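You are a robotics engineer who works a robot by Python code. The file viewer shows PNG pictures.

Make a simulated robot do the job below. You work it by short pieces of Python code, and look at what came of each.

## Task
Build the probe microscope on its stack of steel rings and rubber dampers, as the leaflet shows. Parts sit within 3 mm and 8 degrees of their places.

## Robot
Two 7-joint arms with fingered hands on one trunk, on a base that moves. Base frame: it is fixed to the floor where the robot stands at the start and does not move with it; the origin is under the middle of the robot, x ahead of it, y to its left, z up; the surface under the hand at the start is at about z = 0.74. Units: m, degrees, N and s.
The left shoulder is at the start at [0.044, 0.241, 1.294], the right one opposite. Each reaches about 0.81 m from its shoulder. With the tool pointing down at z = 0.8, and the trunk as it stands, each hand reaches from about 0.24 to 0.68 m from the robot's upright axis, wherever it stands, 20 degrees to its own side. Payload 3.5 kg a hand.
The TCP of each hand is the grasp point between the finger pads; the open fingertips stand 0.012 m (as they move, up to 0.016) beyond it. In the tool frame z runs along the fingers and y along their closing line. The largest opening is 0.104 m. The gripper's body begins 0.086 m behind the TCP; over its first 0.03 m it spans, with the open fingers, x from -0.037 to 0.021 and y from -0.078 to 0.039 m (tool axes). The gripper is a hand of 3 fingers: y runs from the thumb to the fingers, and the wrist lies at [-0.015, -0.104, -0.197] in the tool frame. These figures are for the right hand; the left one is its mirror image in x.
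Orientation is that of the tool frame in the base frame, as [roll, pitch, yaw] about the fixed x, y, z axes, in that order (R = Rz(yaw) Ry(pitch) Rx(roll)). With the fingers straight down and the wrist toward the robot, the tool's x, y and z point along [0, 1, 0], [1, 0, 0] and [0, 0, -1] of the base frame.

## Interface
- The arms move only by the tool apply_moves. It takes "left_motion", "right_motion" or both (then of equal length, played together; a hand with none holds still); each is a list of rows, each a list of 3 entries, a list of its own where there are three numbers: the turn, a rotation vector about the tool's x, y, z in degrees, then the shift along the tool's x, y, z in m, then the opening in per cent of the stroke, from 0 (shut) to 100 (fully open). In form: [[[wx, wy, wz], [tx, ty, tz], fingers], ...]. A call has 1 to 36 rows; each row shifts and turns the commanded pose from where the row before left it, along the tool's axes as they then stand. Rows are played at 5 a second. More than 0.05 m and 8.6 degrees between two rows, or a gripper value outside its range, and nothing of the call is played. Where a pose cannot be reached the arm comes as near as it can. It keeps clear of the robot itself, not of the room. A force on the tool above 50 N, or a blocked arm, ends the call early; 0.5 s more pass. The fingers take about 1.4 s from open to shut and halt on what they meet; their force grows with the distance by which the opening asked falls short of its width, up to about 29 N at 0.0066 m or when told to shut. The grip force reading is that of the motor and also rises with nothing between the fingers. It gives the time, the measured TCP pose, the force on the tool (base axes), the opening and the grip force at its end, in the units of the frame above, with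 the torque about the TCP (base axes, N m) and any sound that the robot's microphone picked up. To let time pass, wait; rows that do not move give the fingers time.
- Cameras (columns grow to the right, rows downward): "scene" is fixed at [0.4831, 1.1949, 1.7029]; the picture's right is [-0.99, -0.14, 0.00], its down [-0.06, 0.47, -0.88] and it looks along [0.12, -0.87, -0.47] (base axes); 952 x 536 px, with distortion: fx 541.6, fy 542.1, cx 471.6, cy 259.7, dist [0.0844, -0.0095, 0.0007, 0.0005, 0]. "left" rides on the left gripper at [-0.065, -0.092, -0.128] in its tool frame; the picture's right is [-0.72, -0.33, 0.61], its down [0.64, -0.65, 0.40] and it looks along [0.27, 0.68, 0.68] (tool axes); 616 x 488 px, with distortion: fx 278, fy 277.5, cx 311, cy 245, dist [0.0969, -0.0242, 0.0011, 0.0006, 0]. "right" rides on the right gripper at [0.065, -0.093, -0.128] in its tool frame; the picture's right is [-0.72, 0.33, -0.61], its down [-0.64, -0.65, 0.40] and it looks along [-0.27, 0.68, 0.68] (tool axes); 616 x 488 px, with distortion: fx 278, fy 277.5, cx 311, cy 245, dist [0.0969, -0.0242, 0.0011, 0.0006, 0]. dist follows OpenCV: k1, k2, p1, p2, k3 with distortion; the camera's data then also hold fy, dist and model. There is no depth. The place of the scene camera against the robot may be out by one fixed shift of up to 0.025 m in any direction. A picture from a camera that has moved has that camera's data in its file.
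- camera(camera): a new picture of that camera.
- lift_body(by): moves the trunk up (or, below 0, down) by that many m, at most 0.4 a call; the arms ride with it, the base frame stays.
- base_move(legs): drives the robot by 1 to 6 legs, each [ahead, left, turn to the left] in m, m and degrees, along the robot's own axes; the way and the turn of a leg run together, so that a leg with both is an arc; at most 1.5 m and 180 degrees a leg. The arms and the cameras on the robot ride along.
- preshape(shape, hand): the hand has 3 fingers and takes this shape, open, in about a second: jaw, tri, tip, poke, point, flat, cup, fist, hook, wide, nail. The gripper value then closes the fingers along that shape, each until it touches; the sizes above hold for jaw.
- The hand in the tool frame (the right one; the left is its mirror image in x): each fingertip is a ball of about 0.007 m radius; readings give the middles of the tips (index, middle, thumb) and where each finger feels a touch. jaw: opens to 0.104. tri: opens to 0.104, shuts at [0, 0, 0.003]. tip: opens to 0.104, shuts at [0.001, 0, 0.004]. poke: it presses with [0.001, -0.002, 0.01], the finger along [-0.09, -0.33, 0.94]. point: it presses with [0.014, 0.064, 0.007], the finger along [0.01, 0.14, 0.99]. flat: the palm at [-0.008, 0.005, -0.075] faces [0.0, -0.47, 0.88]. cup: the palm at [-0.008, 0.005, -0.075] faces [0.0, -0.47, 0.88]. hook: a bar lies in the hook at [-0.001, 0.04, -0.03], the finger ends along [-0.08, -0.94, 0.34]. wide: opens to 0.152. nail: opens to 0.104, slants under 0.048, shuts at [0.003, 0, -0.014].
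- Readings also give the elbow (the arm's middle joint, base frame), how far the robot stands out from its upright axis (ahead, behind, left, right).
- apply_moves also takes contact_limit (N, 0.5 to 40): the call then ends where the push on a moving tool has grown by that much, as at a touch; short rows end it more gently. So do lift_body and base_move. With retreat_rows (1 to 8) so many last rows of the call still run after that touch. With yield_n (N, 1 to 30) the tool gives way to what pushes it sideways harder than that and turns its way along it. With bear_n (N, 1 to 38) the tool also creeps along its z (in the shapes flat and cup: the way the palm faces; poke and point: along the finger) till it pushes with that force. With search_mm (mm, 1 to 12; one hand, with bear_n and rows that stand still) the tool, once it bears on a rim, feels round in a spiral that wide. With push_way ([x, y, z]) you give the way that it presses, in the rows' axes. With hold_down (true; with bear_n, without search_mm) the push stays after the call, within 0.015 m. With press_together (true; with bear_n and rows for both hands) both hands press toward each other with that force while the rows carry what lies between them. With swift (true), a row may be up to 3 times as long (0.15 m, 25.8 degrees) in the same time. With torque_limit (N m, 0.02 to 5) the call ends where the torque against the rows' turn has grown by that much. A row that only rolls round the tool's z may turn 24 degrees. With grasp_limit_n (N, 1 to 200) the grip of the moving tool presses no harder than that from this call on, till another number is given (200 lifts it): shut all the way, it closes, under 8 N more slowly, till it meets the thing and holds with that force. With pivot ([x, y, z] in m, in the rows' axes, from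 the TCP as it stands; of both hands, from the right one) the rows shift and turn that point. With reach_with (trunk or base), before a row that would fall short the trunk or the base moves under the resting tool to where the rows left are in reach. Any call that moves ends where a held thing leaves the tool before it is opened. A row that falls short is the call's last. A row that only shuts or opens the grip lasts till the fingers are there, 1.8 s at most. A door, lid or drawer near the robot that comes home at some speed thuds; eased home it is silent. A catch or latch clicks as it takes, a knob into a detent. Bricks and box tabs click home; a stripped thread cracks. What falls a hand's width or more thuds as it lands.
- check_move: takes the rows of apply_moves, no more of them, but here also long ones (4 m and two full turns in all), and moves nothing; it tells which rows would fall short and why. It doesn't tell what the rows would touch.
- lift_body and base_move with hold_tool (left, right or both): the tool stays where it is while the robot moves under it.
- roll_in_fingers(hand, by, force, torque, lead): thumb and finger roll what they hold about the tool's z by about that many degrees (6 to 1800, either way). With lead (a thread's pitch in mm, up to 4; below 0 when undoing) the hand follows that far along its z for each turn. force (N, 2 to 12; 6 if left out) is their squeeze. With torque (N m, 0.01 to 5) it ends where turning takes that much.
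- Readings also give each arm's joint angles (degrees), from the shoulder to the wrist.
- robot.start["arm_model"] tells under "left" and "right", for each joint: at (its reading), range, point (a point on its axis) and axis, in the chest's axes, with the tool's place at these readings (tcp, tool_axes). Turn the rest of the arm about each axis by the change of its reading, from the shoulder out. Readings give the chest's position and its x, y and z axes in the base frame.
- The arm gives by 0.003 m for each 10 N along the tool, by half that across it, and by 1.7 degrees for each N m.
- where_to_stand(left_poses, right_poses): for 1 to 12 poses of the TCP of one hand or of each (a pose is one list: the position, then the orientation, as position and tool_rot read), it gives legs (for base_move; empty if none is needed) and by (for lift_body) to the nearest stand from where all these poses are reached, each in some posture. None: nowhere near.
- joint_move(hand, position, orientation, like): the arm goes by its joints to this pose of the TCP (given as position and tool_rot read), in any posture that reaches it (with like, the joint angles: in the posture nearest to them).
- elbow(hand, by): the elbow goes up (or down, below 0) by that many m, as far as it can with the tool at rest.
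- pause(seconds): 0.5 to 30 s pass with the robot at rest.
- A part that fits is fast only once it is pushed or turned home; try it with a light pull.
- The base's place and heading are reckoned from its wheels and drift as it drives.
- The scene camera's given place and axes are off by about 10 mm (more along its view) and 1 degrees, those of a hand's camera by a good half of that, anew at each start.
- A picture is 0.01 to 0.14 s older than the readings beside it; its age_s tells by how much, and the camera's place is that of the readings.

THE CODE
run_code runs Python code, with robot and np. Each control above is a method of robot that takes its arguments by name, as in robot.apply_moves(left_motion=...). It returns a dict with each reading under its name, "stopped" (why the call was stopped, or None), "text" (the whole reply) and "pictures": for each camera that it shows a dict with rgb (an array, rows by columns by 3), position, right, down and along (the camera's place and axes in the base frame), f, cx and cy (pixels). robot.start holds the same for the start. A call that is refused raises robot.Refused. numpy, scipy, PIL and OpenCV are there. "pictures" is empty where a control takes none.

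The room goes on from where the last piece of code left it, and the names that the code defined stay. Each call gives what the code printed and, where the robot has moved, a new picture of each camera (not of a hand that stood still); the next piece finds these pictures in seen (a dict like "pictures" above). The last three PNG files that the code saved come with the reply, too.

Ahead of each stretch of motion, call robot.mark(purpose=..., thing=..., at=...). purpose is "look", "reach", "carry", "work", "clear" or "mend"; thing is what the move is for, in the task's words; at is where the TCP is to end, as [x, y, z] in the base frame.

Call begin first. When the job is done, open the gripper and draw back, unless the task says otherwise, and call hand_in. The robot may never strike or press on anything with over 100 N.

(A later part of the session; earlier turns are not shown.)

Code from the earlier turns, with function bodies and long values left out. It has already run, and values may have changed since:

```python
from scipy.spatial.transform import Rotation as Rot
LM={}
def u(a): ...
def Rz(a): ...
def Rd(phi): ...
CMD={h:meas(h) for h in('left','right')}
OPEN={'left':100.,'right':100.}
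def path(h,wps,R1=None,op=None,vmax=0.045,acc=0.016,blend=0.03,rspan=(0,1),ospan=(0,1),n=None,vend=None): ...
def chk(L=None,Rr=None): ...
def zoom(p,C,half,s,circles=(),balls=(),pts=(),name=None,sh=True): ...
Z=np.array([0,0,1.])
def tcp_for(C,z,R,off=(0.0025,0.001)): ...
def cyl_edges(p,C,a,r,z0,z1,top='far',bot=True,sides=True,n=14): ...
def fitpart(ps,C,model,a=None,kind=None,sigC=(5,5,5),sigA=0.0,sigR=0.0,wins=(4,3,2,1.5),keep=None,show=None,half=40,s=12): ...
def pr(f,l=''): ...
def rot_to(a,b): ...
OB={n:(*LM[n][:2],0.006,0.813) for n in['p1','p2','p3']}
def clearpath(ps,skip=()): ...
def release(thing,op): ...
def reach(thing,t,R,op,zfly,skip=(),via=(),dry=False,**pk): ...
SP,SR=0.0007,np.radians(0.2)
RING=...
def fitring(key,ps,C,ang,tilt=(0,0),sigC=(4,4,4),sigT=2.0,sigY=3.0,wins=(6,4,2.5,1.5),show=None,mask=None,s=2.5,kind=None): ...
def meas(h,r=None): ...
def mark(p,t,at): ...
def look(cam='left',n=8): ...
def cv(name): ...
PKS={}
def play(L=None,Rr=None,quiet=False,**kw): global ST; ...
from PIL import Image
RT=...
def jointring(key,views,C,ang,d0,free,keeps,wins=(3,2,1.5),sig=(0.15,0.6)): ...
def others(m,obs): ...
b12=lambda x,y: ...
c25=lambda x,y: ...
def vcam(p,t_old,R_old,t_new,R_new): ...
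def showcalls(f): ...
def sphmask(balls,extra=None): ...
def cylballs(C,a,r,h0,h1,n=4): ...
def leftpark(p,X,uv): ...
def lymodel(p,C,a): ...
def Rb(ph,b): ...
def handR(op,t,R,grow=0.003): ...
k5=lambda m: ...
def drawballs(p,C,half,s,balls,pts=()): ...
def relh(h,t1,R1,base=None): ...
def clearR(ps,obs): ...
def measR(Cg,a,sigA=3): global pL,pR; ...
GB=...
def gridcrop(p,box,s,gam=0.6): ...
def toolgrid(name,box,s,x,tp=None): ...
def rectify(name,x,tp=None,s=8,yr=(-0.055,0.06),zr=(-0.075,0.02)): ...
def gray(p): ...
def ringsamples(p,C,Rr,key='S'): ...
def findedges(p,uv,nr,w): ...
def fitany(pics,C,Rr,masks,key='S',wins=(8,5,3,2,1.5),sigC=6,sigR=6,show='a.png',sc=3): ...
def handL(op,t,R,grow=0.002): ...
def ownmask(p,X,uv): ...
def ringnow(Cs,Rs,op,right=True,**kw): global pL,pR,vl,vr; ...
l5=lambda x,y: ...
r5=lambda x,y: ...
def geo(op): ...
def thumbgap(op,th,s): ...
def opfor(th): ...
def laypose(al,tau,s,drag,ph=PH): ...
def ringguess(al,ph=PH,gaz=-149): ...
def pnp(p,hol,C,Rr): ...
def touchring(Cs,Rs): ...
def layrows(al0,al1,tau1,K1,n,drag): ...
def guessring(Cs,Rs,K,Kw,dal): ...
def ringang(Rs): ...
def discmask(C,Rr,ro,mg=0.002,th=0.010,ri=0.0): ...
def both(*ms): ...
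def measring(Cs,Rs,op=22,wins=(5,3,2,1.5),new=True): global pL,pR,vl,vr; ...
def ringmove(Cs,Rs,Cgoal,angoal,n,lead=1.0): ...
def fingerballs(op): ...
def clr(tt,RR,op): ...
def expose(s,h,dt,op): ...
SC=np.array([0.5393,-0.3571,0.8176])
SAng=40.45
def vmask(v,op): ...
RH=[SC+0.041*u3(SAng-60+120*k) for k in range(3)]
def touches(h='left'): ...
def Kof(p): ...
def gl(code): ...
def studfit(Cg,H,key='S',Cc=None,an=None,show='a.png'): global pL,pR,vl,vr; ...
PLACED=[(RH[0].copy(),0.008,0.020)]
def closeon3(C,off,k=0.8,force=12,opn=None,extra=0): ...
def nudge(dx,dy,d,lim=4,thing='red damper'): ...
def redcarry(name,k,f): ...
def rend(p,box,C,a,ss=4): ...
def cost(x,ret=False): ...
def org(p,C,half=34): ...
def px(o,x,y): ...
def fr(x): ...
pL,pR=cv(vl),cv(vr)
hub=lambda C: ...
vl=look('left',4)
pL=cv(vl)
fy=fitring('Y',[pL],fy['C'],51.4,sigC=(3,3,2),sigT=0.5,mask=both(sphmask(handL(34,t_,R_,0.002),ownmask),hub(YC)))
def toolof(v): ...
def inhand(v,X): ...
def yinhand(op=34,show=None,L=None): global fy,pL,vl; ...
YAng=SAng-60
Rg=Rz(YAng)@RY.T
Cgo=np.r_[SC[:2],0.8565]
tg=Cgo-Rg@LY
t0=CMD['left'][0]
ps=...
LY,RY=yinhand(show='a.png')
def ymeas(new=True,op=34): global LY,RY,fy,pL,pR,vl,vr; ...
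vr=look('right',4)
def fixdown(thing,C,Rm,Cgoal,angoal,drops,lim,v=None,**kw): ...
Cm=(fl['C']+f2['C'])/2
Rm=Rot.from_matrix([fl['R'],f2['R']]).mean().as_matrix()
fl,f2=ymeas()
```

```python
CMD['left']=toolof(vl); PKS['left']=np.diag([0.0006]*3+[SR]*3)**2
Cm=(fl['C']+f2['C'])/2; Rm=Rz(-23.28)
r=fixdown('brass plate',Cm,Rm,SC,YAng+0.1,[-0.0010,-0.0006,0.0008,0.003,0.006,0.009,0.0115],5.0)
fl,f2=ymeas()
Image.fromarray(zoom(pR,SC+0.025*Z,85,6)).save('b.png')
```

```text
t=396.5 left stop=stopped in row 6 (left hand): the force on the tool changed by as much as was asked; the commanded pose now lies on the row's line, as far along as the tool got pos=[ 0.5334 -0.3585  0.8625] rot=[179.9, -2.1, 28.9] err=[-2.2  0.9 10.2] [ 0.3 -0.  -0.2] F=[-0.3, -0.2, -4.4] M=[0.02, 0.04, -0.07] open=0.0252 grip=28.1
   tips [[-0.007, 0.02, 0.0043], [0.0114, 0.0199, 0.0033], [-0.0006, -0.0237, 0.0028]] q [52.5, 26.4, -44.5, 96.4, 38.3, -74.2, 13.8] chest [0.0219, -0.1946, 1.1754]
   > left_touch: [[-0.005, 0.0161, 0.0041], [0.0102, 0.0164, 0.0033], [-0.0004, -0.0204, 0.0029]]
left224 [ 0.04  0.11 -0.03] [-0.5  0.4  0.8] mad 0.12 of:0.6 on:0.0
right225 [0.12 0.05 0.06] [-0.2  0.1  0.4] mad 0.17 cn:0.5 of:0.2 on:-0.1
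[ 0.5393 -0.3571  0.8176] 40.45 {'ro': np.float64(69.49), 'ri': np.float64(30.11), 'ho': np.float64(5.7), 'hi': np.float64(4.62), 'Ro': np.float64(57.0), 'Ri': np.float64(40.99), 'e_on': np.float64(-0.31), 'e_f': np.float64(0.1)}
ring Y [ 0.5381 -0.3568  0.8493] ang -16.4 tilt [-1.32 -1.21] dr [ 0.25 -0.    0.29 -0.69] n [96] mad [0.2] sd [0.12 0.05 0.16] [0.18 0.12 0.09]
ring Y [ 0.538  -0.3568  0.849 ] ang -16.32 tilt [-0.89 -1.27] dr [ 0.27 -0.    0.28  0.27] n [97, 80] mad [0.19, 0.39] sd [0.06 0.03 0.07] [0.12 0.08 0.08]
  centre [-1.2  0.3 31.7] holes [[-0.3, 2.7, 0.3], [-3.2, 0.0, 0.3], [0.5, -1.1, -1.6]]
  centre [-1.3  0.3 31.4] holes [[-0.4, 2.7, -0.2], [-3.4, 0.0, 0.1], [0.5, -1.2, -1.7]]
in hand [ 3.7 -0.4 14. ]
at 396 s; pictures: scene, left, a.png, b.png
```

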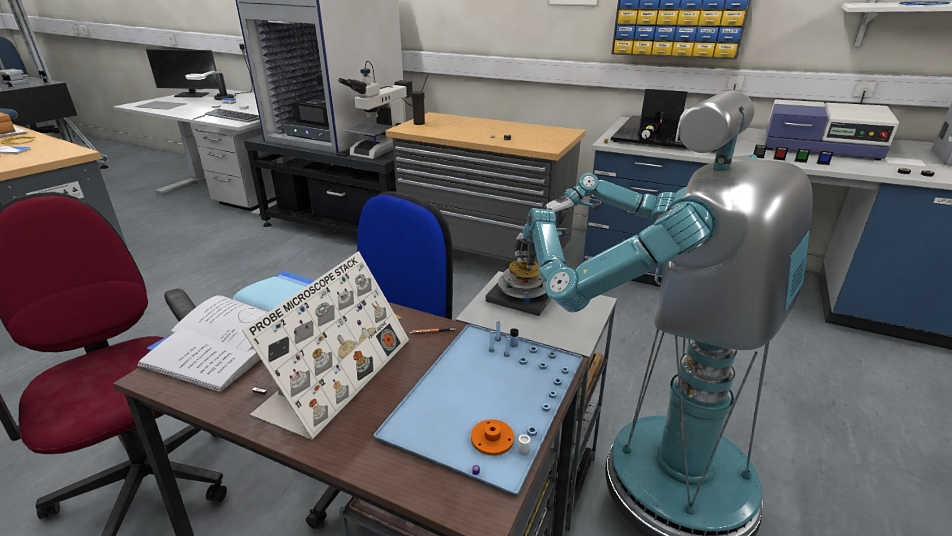

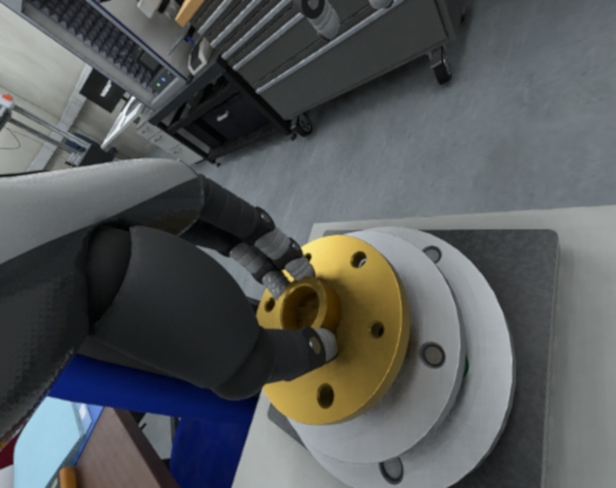

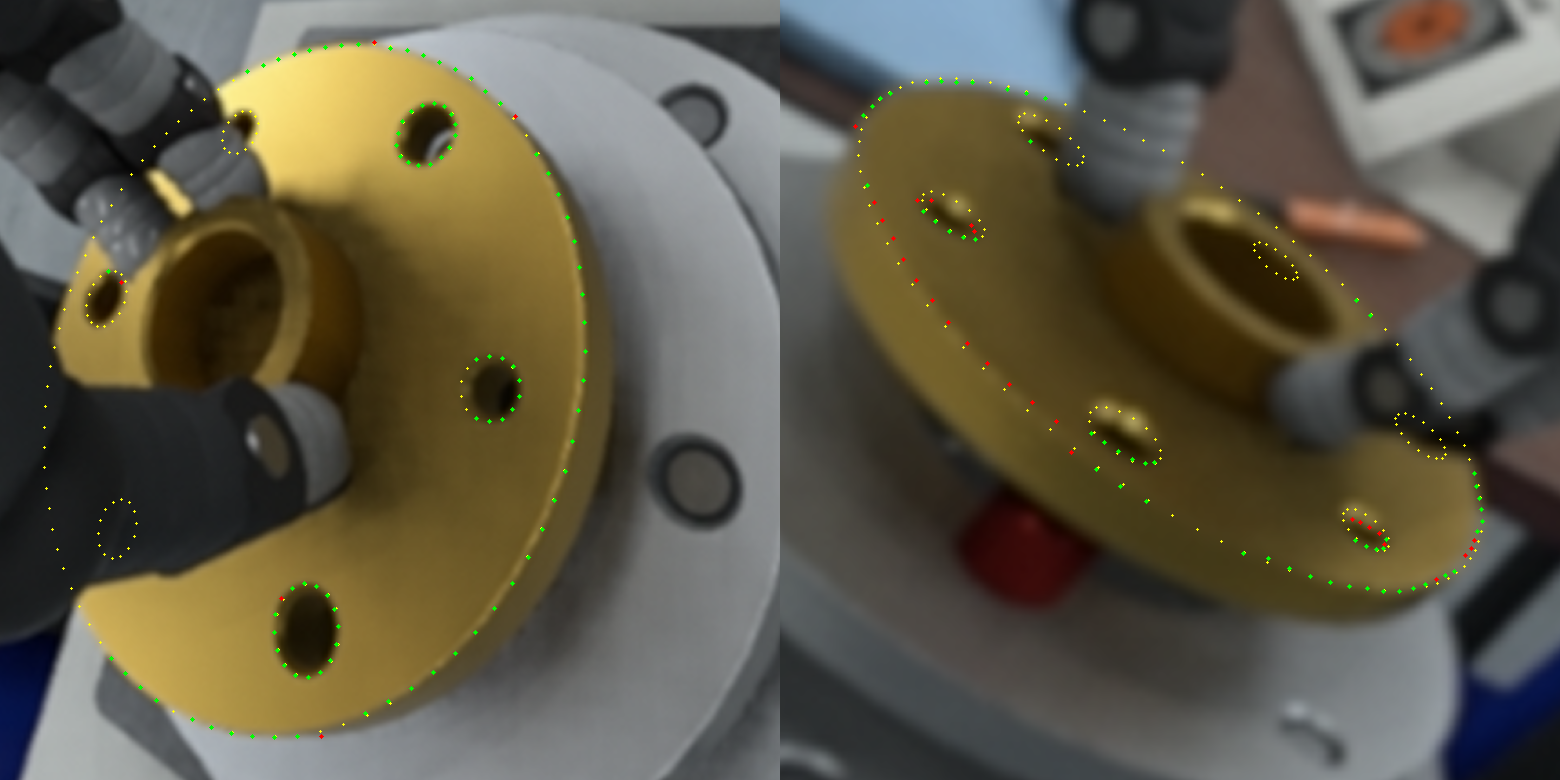

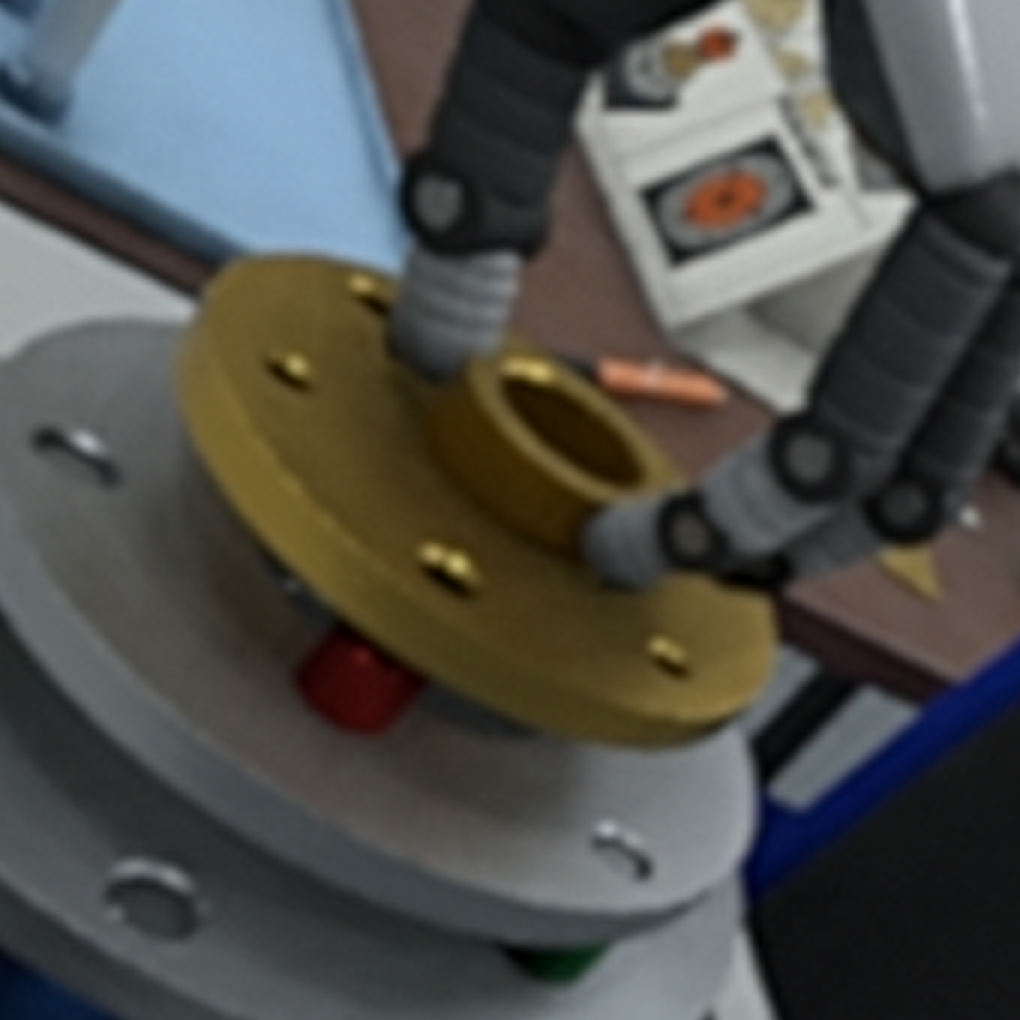

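```python
def slide(thing,C,dC,dang,dz,n,more,lim):
    t,R=toolof(vl); CMD['left']=(t,R); ps=[]
    for k in np.linspace(0,1,n+1)[1:]:
        Q=Rz(dang*k); ps.append((C+np.r_[dC[:2],-dz]*k+Q@(t-C),Q@R,0))
    p,Q,_=ps[-1]; ps+=[(p-d*Z,Q,0) for d in more]
    mark('carry',thing,ps[-1][0]); return play(ps,contact_limit=lim)
Cm=(fl['C']+f2['C'])/2
r=slide('brass plate',Cm,SC-Cm,-3.2,0.0008,5,[0.0012,0.003,0.0055,0.0085],5.0)
fl,f2=ymeas()
Image.fromarray(zoom(pR,SC+0.025*Z,85,6)).save('b.png')
```

```text
t=399.1 left stop=stopped in row 9 (left hand): the force on the tool changed by as much as was asked; the commanded pose now lies on the row's line, as far along as the tool got pos=[ 0.5348 -0.3585  0.8579] rot=[-179.9, -1.9, 26.0] err=[-0.9  0.7  4.1] [0.2 0.3 0.4] F=[1.0, -0.5, -4.0] M=[-0.05, 0.0, 0.01] open=0.0246 grip=28.3
   tips [[-0.007, 0.02, 0.0043], [0.0112, 0.0196, 0.0027], [-0.0006, -0.0237, 0.0028]] q [52.4, 26.6, -44.6, 94.6, 40.7, -72.3, 9.9] chest [0.0219, -0.1946, 1.1754]
   > left_touch: [[-0.0055, 0.0166, 0.0041], [0.0103, 0.0162, 0.0029], [0.0002, -0.0194, 0.0035]]
left226 [-0.13 -0.05  0.05] [ 0.2 -0.2  1.3] mad 0.14 of:0.1 on:0.0
right227 [0.12 0.05 0.08] [-0.2  0.3  0.2] mad 0.14 of:0.1 on:-0.0
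[ 0.5393 -0.3571  0.8176] 40.45 {'ro': np.float64(69.49), 'ri': np.float64(30.11), 'ho': np.float64(5.7), 'hi': np.float64(4.62), 'Ro': np.float64(57.0), 'Ri': np.float64(40.99), 'e_on': np.float64(-0.31), 'e_f': np.float64(0.1)}
ring Y [ 0.5395 -0.3569  0.8412] ang -18.79 tilt [ 0.02 -0.19] dr [0.27 0.   0.32 0.3 ] n [99] mad [0.16] sd [0.11 0.05 0.14] [0.15 0.1  0.08]
ring Y [ 0.5391 -0.3568  0.8416] ang -18.95 tilt [ 0.31 -0.1 ] dr [ 0.05 -0.    0.29  0.21] n [99, 78] mad [0.19, 0.37] sd [0.06 0.03 0.07] [0.11 0.07 0.08]
  centre [ 0.2  0.2 23.6] holes [[0.4, 0.7, -8.4], [-0.3, 0.1, -8.2], [0.6, -0.2, -8.4]]
  centre [-0.2  0.3 24. ] holes [[-0.1, 0.8, -8.3], [-0.6, 0.3, -7.9], [0.1, 0.0, -7.9]]
in hand [ 3.3 -0.5 14. ]
at 399 s; pictures: scene, left, a.png, b.png
```

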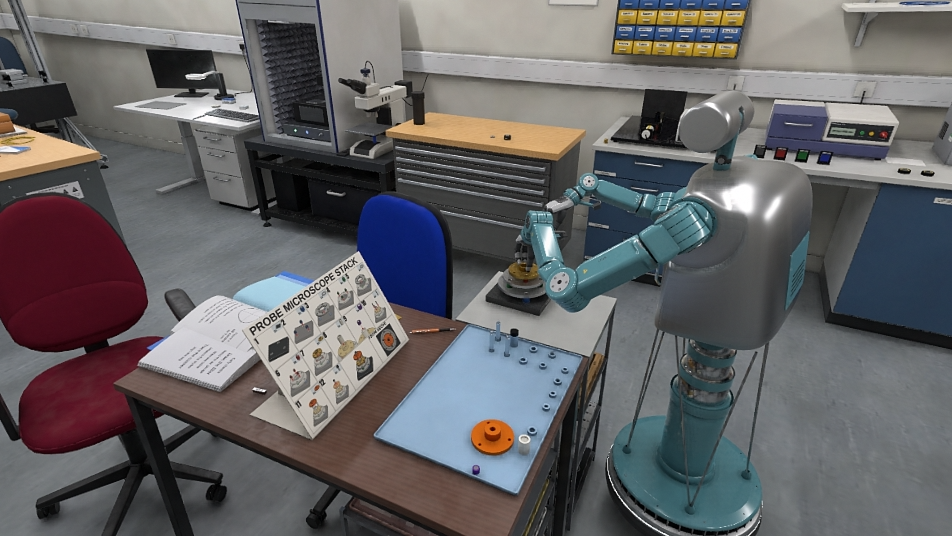

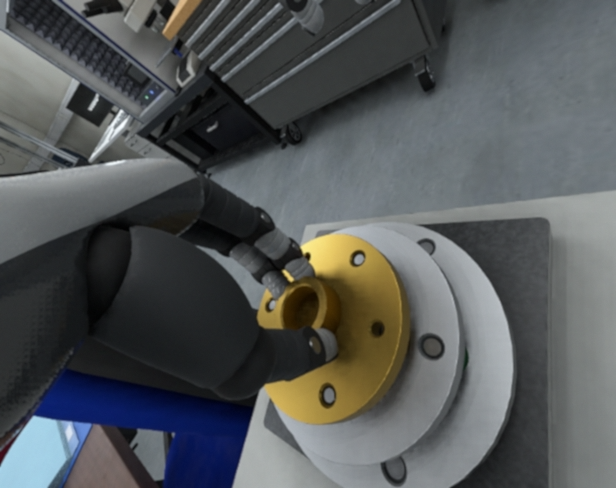

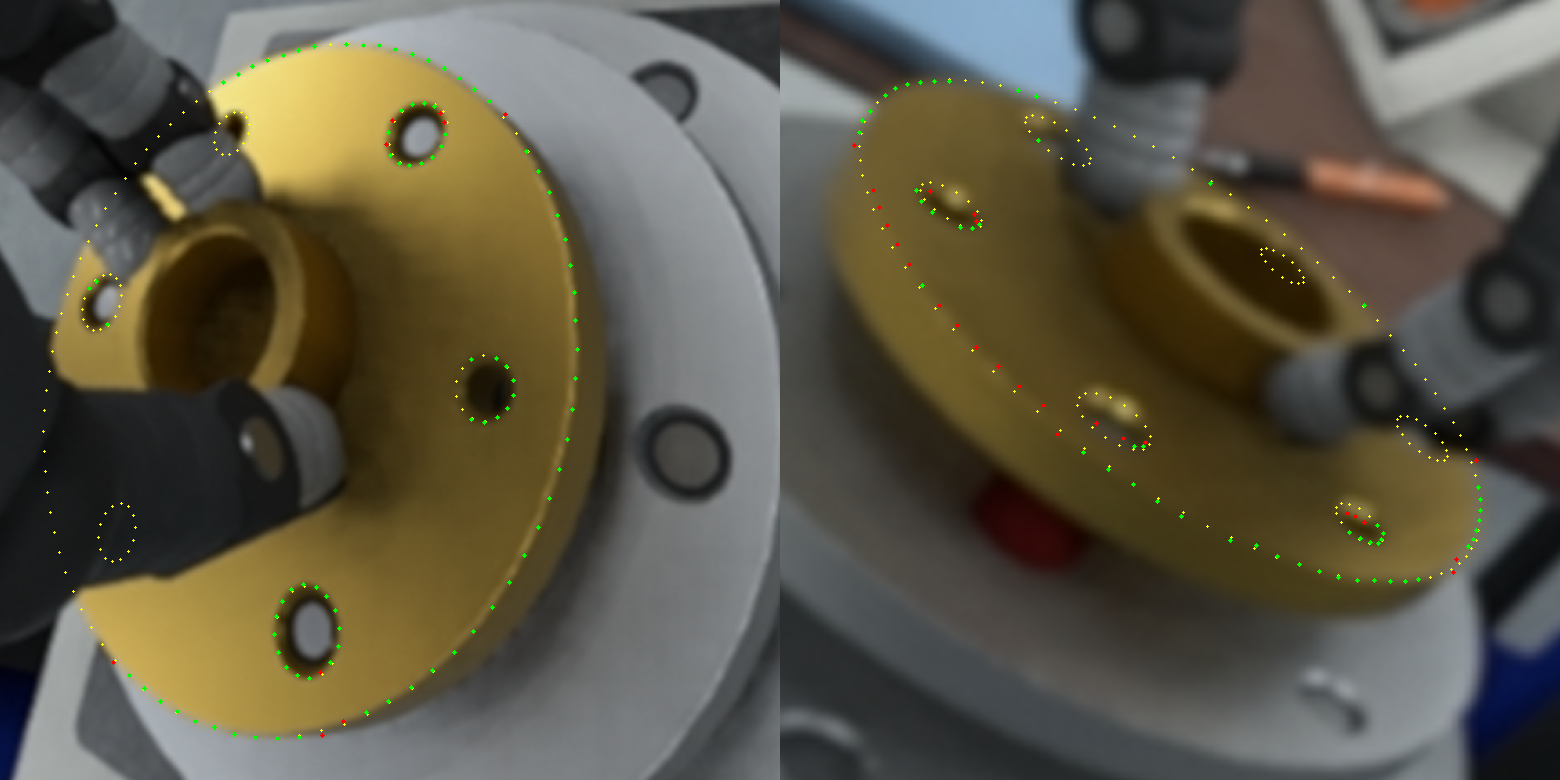

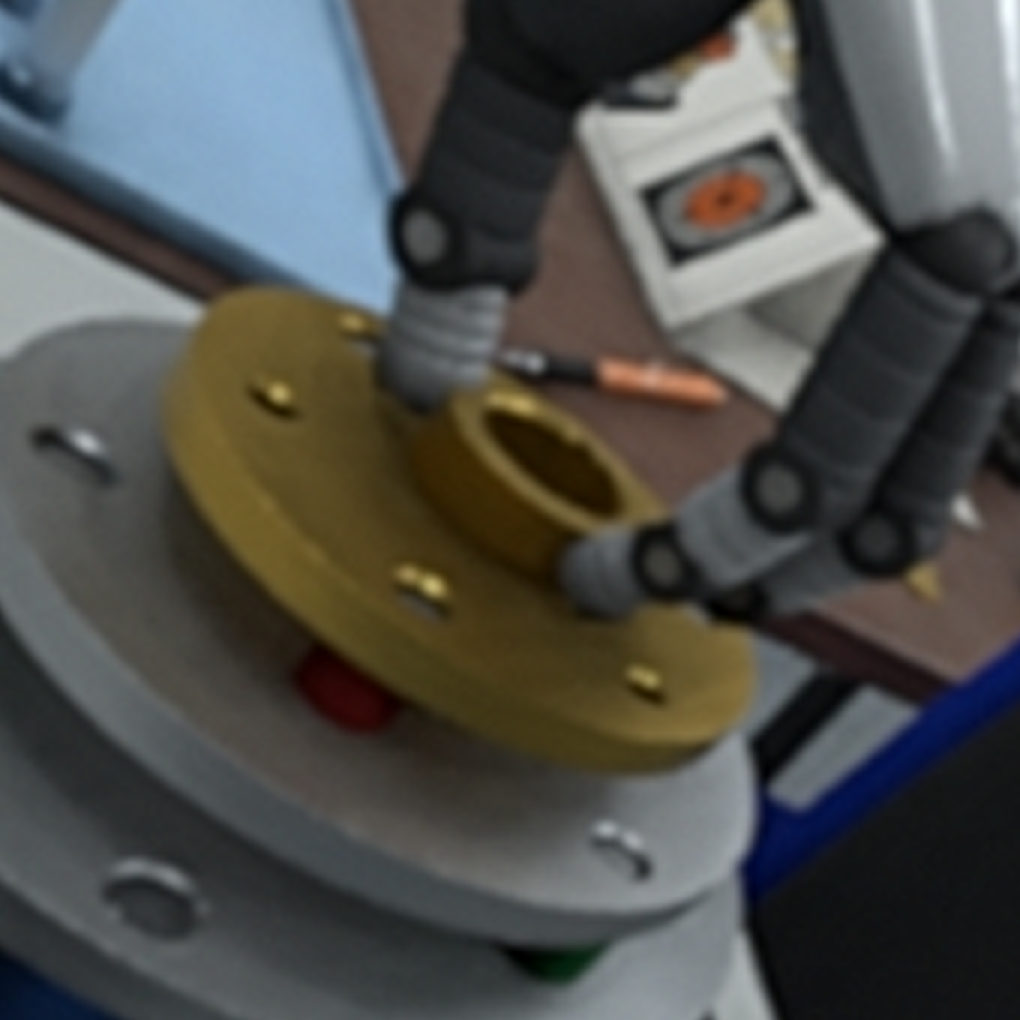

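```python
YS=np.array([0.5393,-0.3569,0.8415]); YSa=-18.9
CMD['left']=toolof(vl); r=release('brass plate',54); t_,R_=meas('left'); CMD['left']=((t_+CMD['left'][0])/2,CMD['left'][1]); PKS['left']=np.diag([0.001]*3+[SR]*3)**2
for k in('Y','Yh'): OB.pop(k)
OB['Y2']=(YS[0],YS[1],0.052,0.8415); OB['Yh2']=(YS[0],YS[1],0.0185,0.8557)
Wt=LM['w'].copy(); R=Rd(10); t=tcp_for(Wt,0.7775,R,(0.0035,0))
r=reach('white tube',t,R,42,0.885,skip=['ST','S2','Y2'],via=[[0.535,-0.02,0.885]],ospan=(0.3,0.7))
vl=look('left',6); pL=cv(vl)
Image.fromarray(zoom(pL,Wt-0.012*Z,70,7,circles=[(Wt,0.0125),(np.r_[Wt[:2],0.745],0.0125)])).save('a.png')
```

```text
22 rows, clearance [(8.0, 'w'), (9.1, 'Yh2'), (11.5, 'O'), (12.8, 'R1')]
t=405.5 left stop=None pos=[0.4934 0.3096 0.7753] rot=[179.6, 0.2, 100.7] err=[ 2.5 -1.  -2.2] [-0.1 -0.4  0.1] F=[-0.5, 0.5, 0.5] M=[0.0, 0.01, -0.02] open=0.0446 grip=0.0
   tips [[-0.0061, 0.0294, 0.0041], [0.0101, 0.0286, 0.0035], [0.0002, -0.0299, 0.0038]] q [77.3, 115.9, -125.0, 97.7, -0.7, -10.3, 109.7] chest [0.0213, -0.1949, 1.1766]
at 405 s; pictures: scene, left, a.png
```

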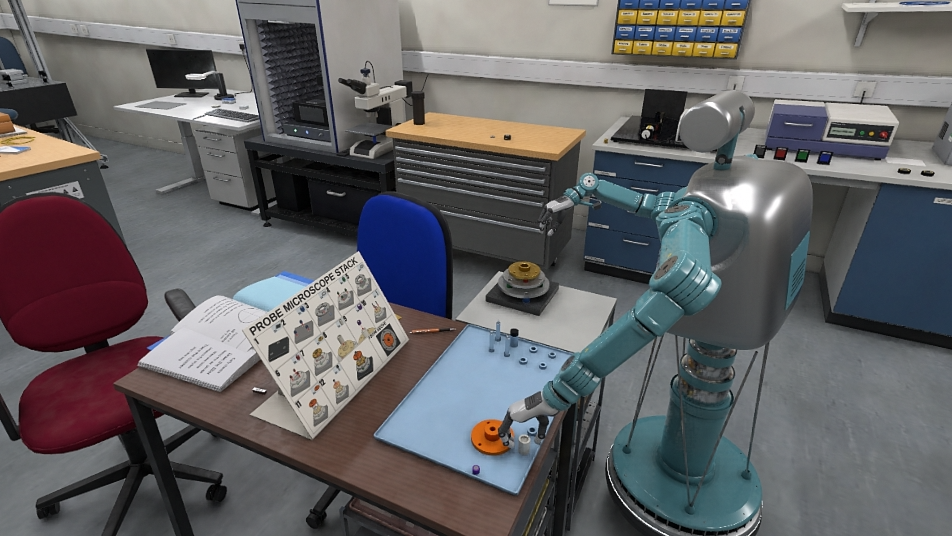

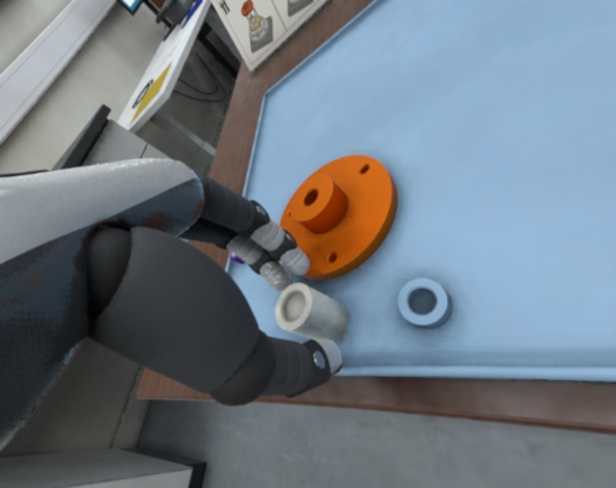

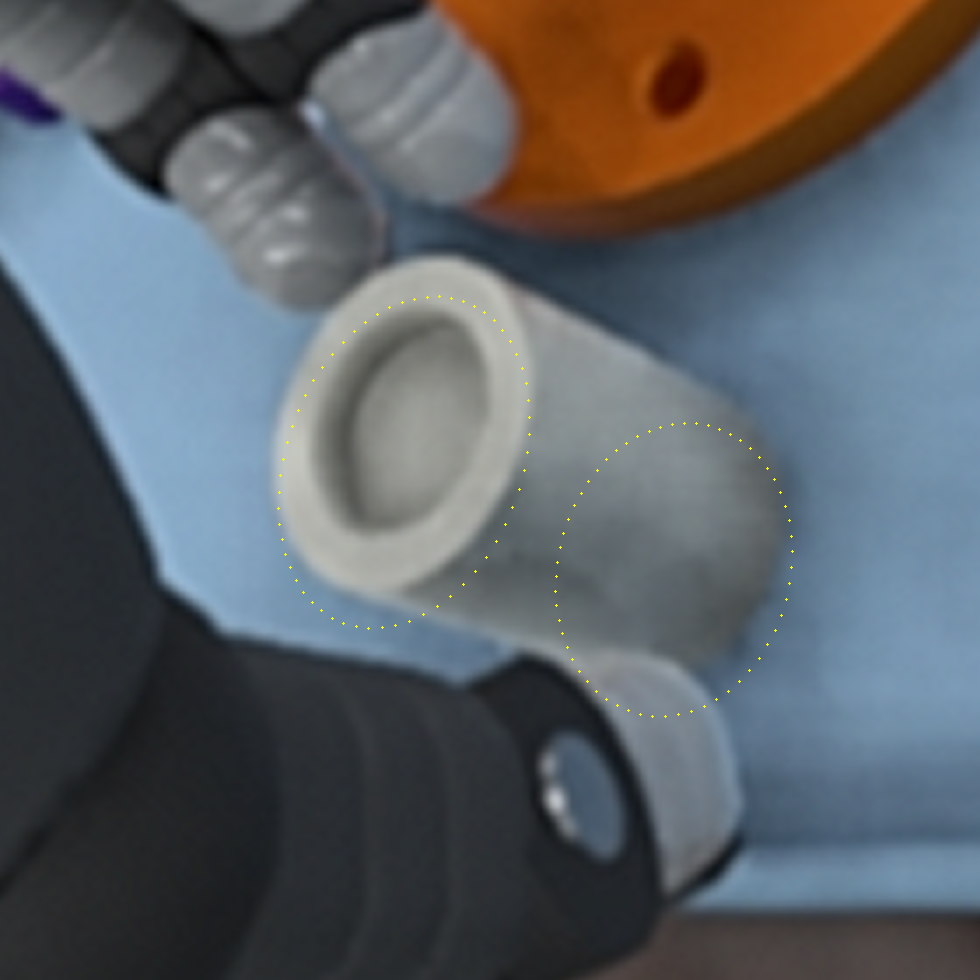

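```python
t_,R_=toolof(vl); HB=handL(42,t_,R_,0.001)
def wmodel(p,C,a): return cyl_edges(p,C-0.0003*a,a,0.0124,-0.0355,0,top='all',sides=8)+[(0.0083,t,0,0) for t in np.linspace(0,2*np.pi,18,endpoint=False)]
f=fitpart([pL],Wt+[0.003,0,0],wmodel,sigC=(5,5,0.6),sigR=0.6,keep=k5(sphmask(HB,ownmask)),show='a.png',half=55,s=8,wins=(6,4,2,1.5)); pr(f)
print((inhand(vl,f['C'])*1e3).round(1))
RING['O']=dict(ro=0.0505,ri=None,Ro=0.040,Ri=None,ho=0.0038,hi=0.003)
OC=np.array([0.5655,0.2895,0.755])
ohub=lambda C:others(lambda p,X,uv:np.ones(len(X),bool),[(C,0.017,0.020)])
fo=fitring('O',[pL],OC,51.2,sigC=(5,5,0.6),sigT=0.2,mask=both(sphmask(HB,ownmask),ohub(OC)),show='b.png')
```

```text
[0.4931 0.3132 0.7818] tilt [ 0. -0.] dr 0.44 n [57] mad 0.1 sd [0.28 0.31 0.41] [0. 0.]
[ 3.2 -0.6 -5.9]
ring O [0.5681 0.2892 0.7546] ang 50.65 tilt [-0.14 -0.08] dr [-0.59  0.    0.01  0.  ] n [105] mad [0.08] sd [0.3  0.12 0.29] [0.1  0.09 0.15]
at 405 s; pictures: a.png, b.png
```

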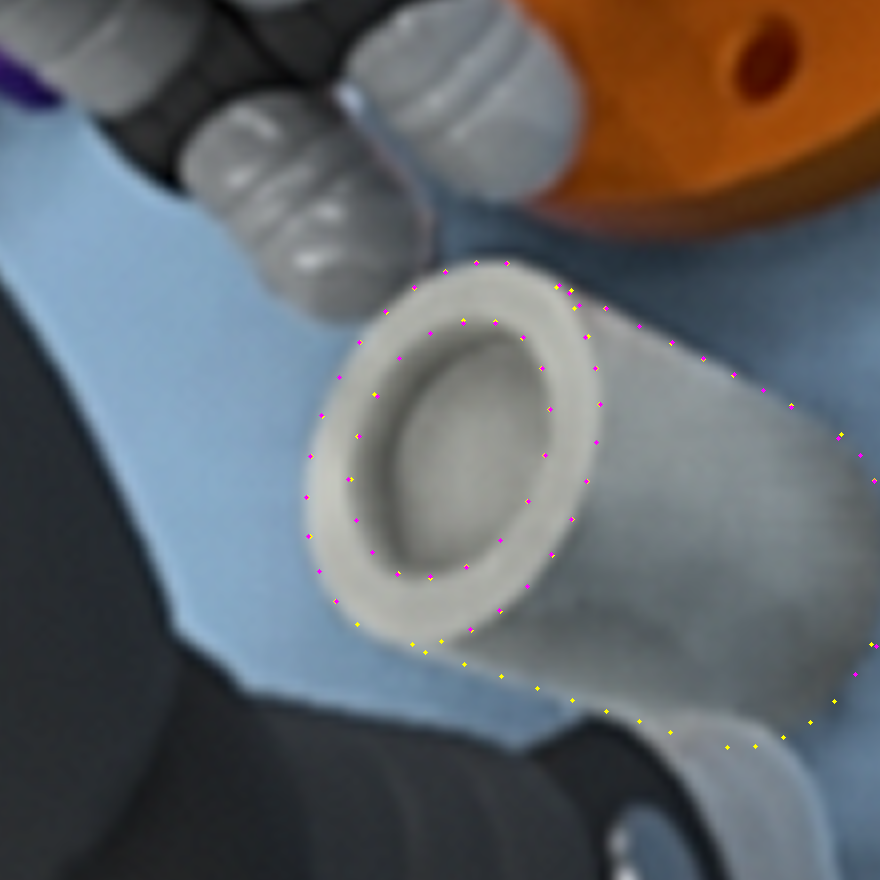

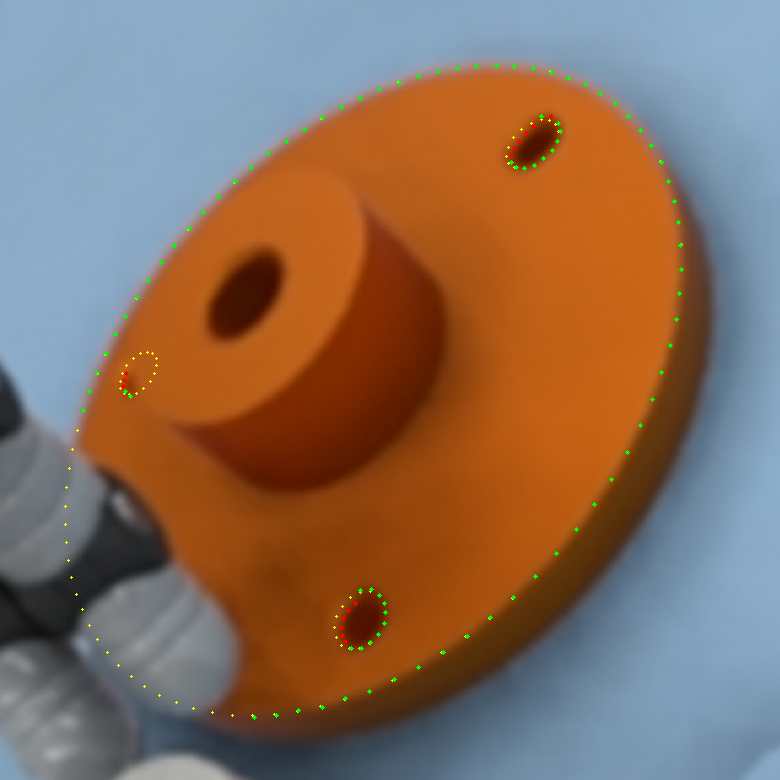

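```python
OC=fo['C'].copy(); OAng=50.7
LW=inhand(vl,f['C']); p,Q=CMD['left']
r=play([(p,Q,0)]*3,grasp_limit_n=18)
OB.pop('w')
def carry2(thing,L,target,ztop,R,zfly,skip=(),via=(),**pk):
    t0,R0=CMD['left']; t=np.array([target[0],target[1],ztop])-R@L
    k=dict(blend=0.04,acc=0.009,vend=0.007,vmax=0.04,rspan=(0.15,0.85)); k.update(pk)
    ps=path('left',[[t0[0],t0[1],max(zfly,t0[2]+0.05)],*via,[t[0],t[1],max(zfly,t[2]+0.015)],t],R,OPEN['left'],**k); c=clearpath(ps,skip); print(len(ps),'rows, clearance',c); assert c[0][0]>2
    mark('carry',thing,t-0.012*Z); return play(ps)
assert 0.012<r['left_opening']<0.028
r=carry2('white tube',LW,YS,0.8555+0.036+0.006,Rd(-55),0.905,skip=['ST','S2','Y2'],via=[[0.54,-0.02,0.905]])
vl=look('left',4); vr=look('right',4)
```

```text
t=407.3 left stop=None pos=[0.4936 0.3094 0.7755] rot=[179.6, 0.2, 100.7] err=[ 0.6 -0.5  0. ] [ 0.  -0.2  0.2] F=[0.5, -0.3, 0.9] M=[0.01, -0.02, 0.0] open=0.0179 grip=12.0
   tips [[-0.0064, 0.0144, 0.0041], [0.0116, 0.0155, 0.0043], [-0.0009, -0.0176, 0.0025]] q [77.2, 115.9, -124.9, 97.8, -0.7, -10.3, 109.7] chest [0.0213, -0.1949, 1.1766]
   > left_mean force: [-0.06, -0.11, 0.1]
   > left_touch: [[-0.0037, 0.0099, 0.0044], [0.0088, 0.0106, 0.0041], [0.0005, -0.013, 0.0031]]
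25 rows, clearance [(17.4, 'O'), (24.9, 'Yh2'), (31.6, 'Oh'), (46.2, 'R2')]
t=413.4 left stop=None pos=[ 0.5373 -0.3574  0.8907] rot=[-179.8, -0.2, 35.9] err=[ 0.3  1.8 -0.9] [ 0.3 -0.   0.3] F=[-0.3, -0.3, -0.4] M=[0.01, 0.03, 0.01] open=0.0177 grip=12.8
   tips [[-0.0064, 0.0144, 0.0041], [0.0116, 0.0155, 0.0043], [-0.0009, -0.0176, 0.0025]] q [55.6, 26.4, -44.4, 98.0, 37.7, -78.8, 22.3] chest [0.022, -0.1953, 1.1761]
   > left_touch: [[-0.0044, 0.0104, 0.0034], [0.0099, 0.0108, 0.005], [-0.0004, -0.0128, 0.0029]]
at 413 s; pictures: scene, left
```

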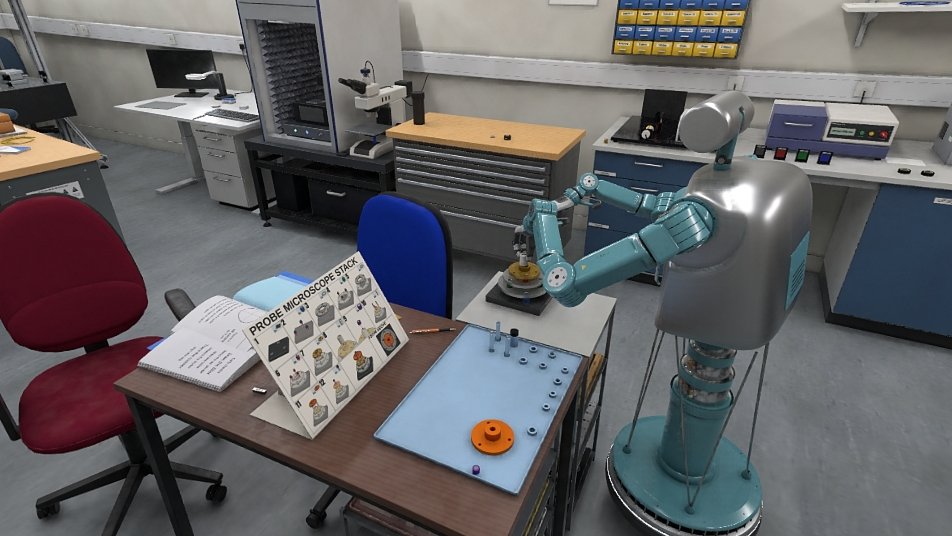

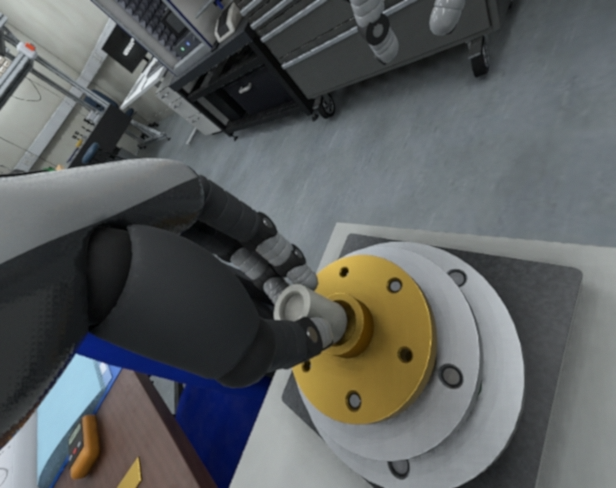

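```python
def regstack(op,extra=(),new=False,fitY=True,show=None):
    """register both hand cameras on the small ring and the brass plate"""
    global vl,vr,pL,pR,HB
    if new: vl=look('left',4); vr=look('right',4)
    t_,R_=toolof(vl); HB=handL(op,t_,R_,0.002)
    m0=others(sphmask(HB+GB),list(extra)+[(YS,0.0185,0.014)]); mk=both(m0,discmask(YS,np.eye(3),0.052,0.002))
    jointring('S',[vl,vr],SC,SAng,RT['S'],{},[both(mk,ownmask),mk]); pL,pR=cv(vl),cv(vr)
    if fitY: return fitring('Y',[pL],YS,YSa,sigC=(1.5,1.5,0.2),sigT=0.05,mask=both(m0,ownmask),wins=(3,2,1.5),show=show)
t_,R_=toolof(vl); Cw=t_+R_@LW
fy=regstack(17,[(Cw-0.036*Z,0.013,0.036)]); t_,R_=toolof(vl); Cw=t_+R_@LW; HB=handL(17,t_,R_,0.0005)
def wmodel(p,C,a): return cyl_edges(p,C-0.0003*a,a,0.0128,-0.0355,0,top='all',sides=10)+[(0.0087,t,0,0) for t in np.linspace(0,2*np.pi,18,endpoint=False)]
kp=lambda p,X,uv,ci,co:(sphmask(HB,ownmask) if p is pL else sphmask(HB))(p,X,uv)
g=fitpart([pL,pR],Cw,wmodel,sigC=(2,2,1.5),sigA=2,sigR=0.2,keep=kp,show='a.png',half=55,s=8,wins=(4,3,2,1.5)); pr(g)
print('top',((g['C']-fy['C'])*1e3).round(2),'bottom',((g['C']-0.036*g['a']-fy['C'])*1e3).round(2),(inhand(vl,g['C'])*1e3).round(1))
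H=YS+0.014*Z
Image.fromarray(np.hstack([zoom(p,H+0.005*Z,42,10,circles=[(H,0.018),(H,0.0135),(g['C']-0.036*g['a'],0.0128,(255,0,0))]) for p in(pL,pR)])).save('b.png')
```

```text
left229 [-0.04 -0.07  0.03] [0.3 0.2 1.7] mad 0.13 of:0.3 on:0.0
right230 [ 0.09 -0.1   0.03] [0.3 0.  0.4] mad 0.54 i1n:0.2 of:1.2 on:-1.0
[ 0.5393 -0.3571  0.8176] 40.45 {'ro': np.float64(69.49), 'ri': np.float64(30.11), 'ho': np.float64(5.7), 'hi': np.float64(4.62), 'Ro': np.float64(57.0), 'Ri': np.float64(40.99), 'e_on': np.float64(-0.31), 'e_f': np.float64(0.1)}
ring Y [ 0.5393 -0.3568  0.8414] ang -18.78 tilt [-0.02 -0.  ] dr [ 0.16 -0.    0.26  0.2 ] n [133] mad [0.15] sd [0.08 0.03 0.13] [0.05 0.05 0.06]
 [ 0.542  -0.3559  0.8952] tilt [ 0.  -0.9] dr 0.08 n [49, 55] mad 0.18 sd [0.08 0.07 0.07] [0.1 0.2]
top [ 2.66  0.84 53.8 ] bottom [ 2.65  1.41 17.81] [ 4.5 -0.5 -5.8]
at 413 s; pictures: a.png, b.png
```

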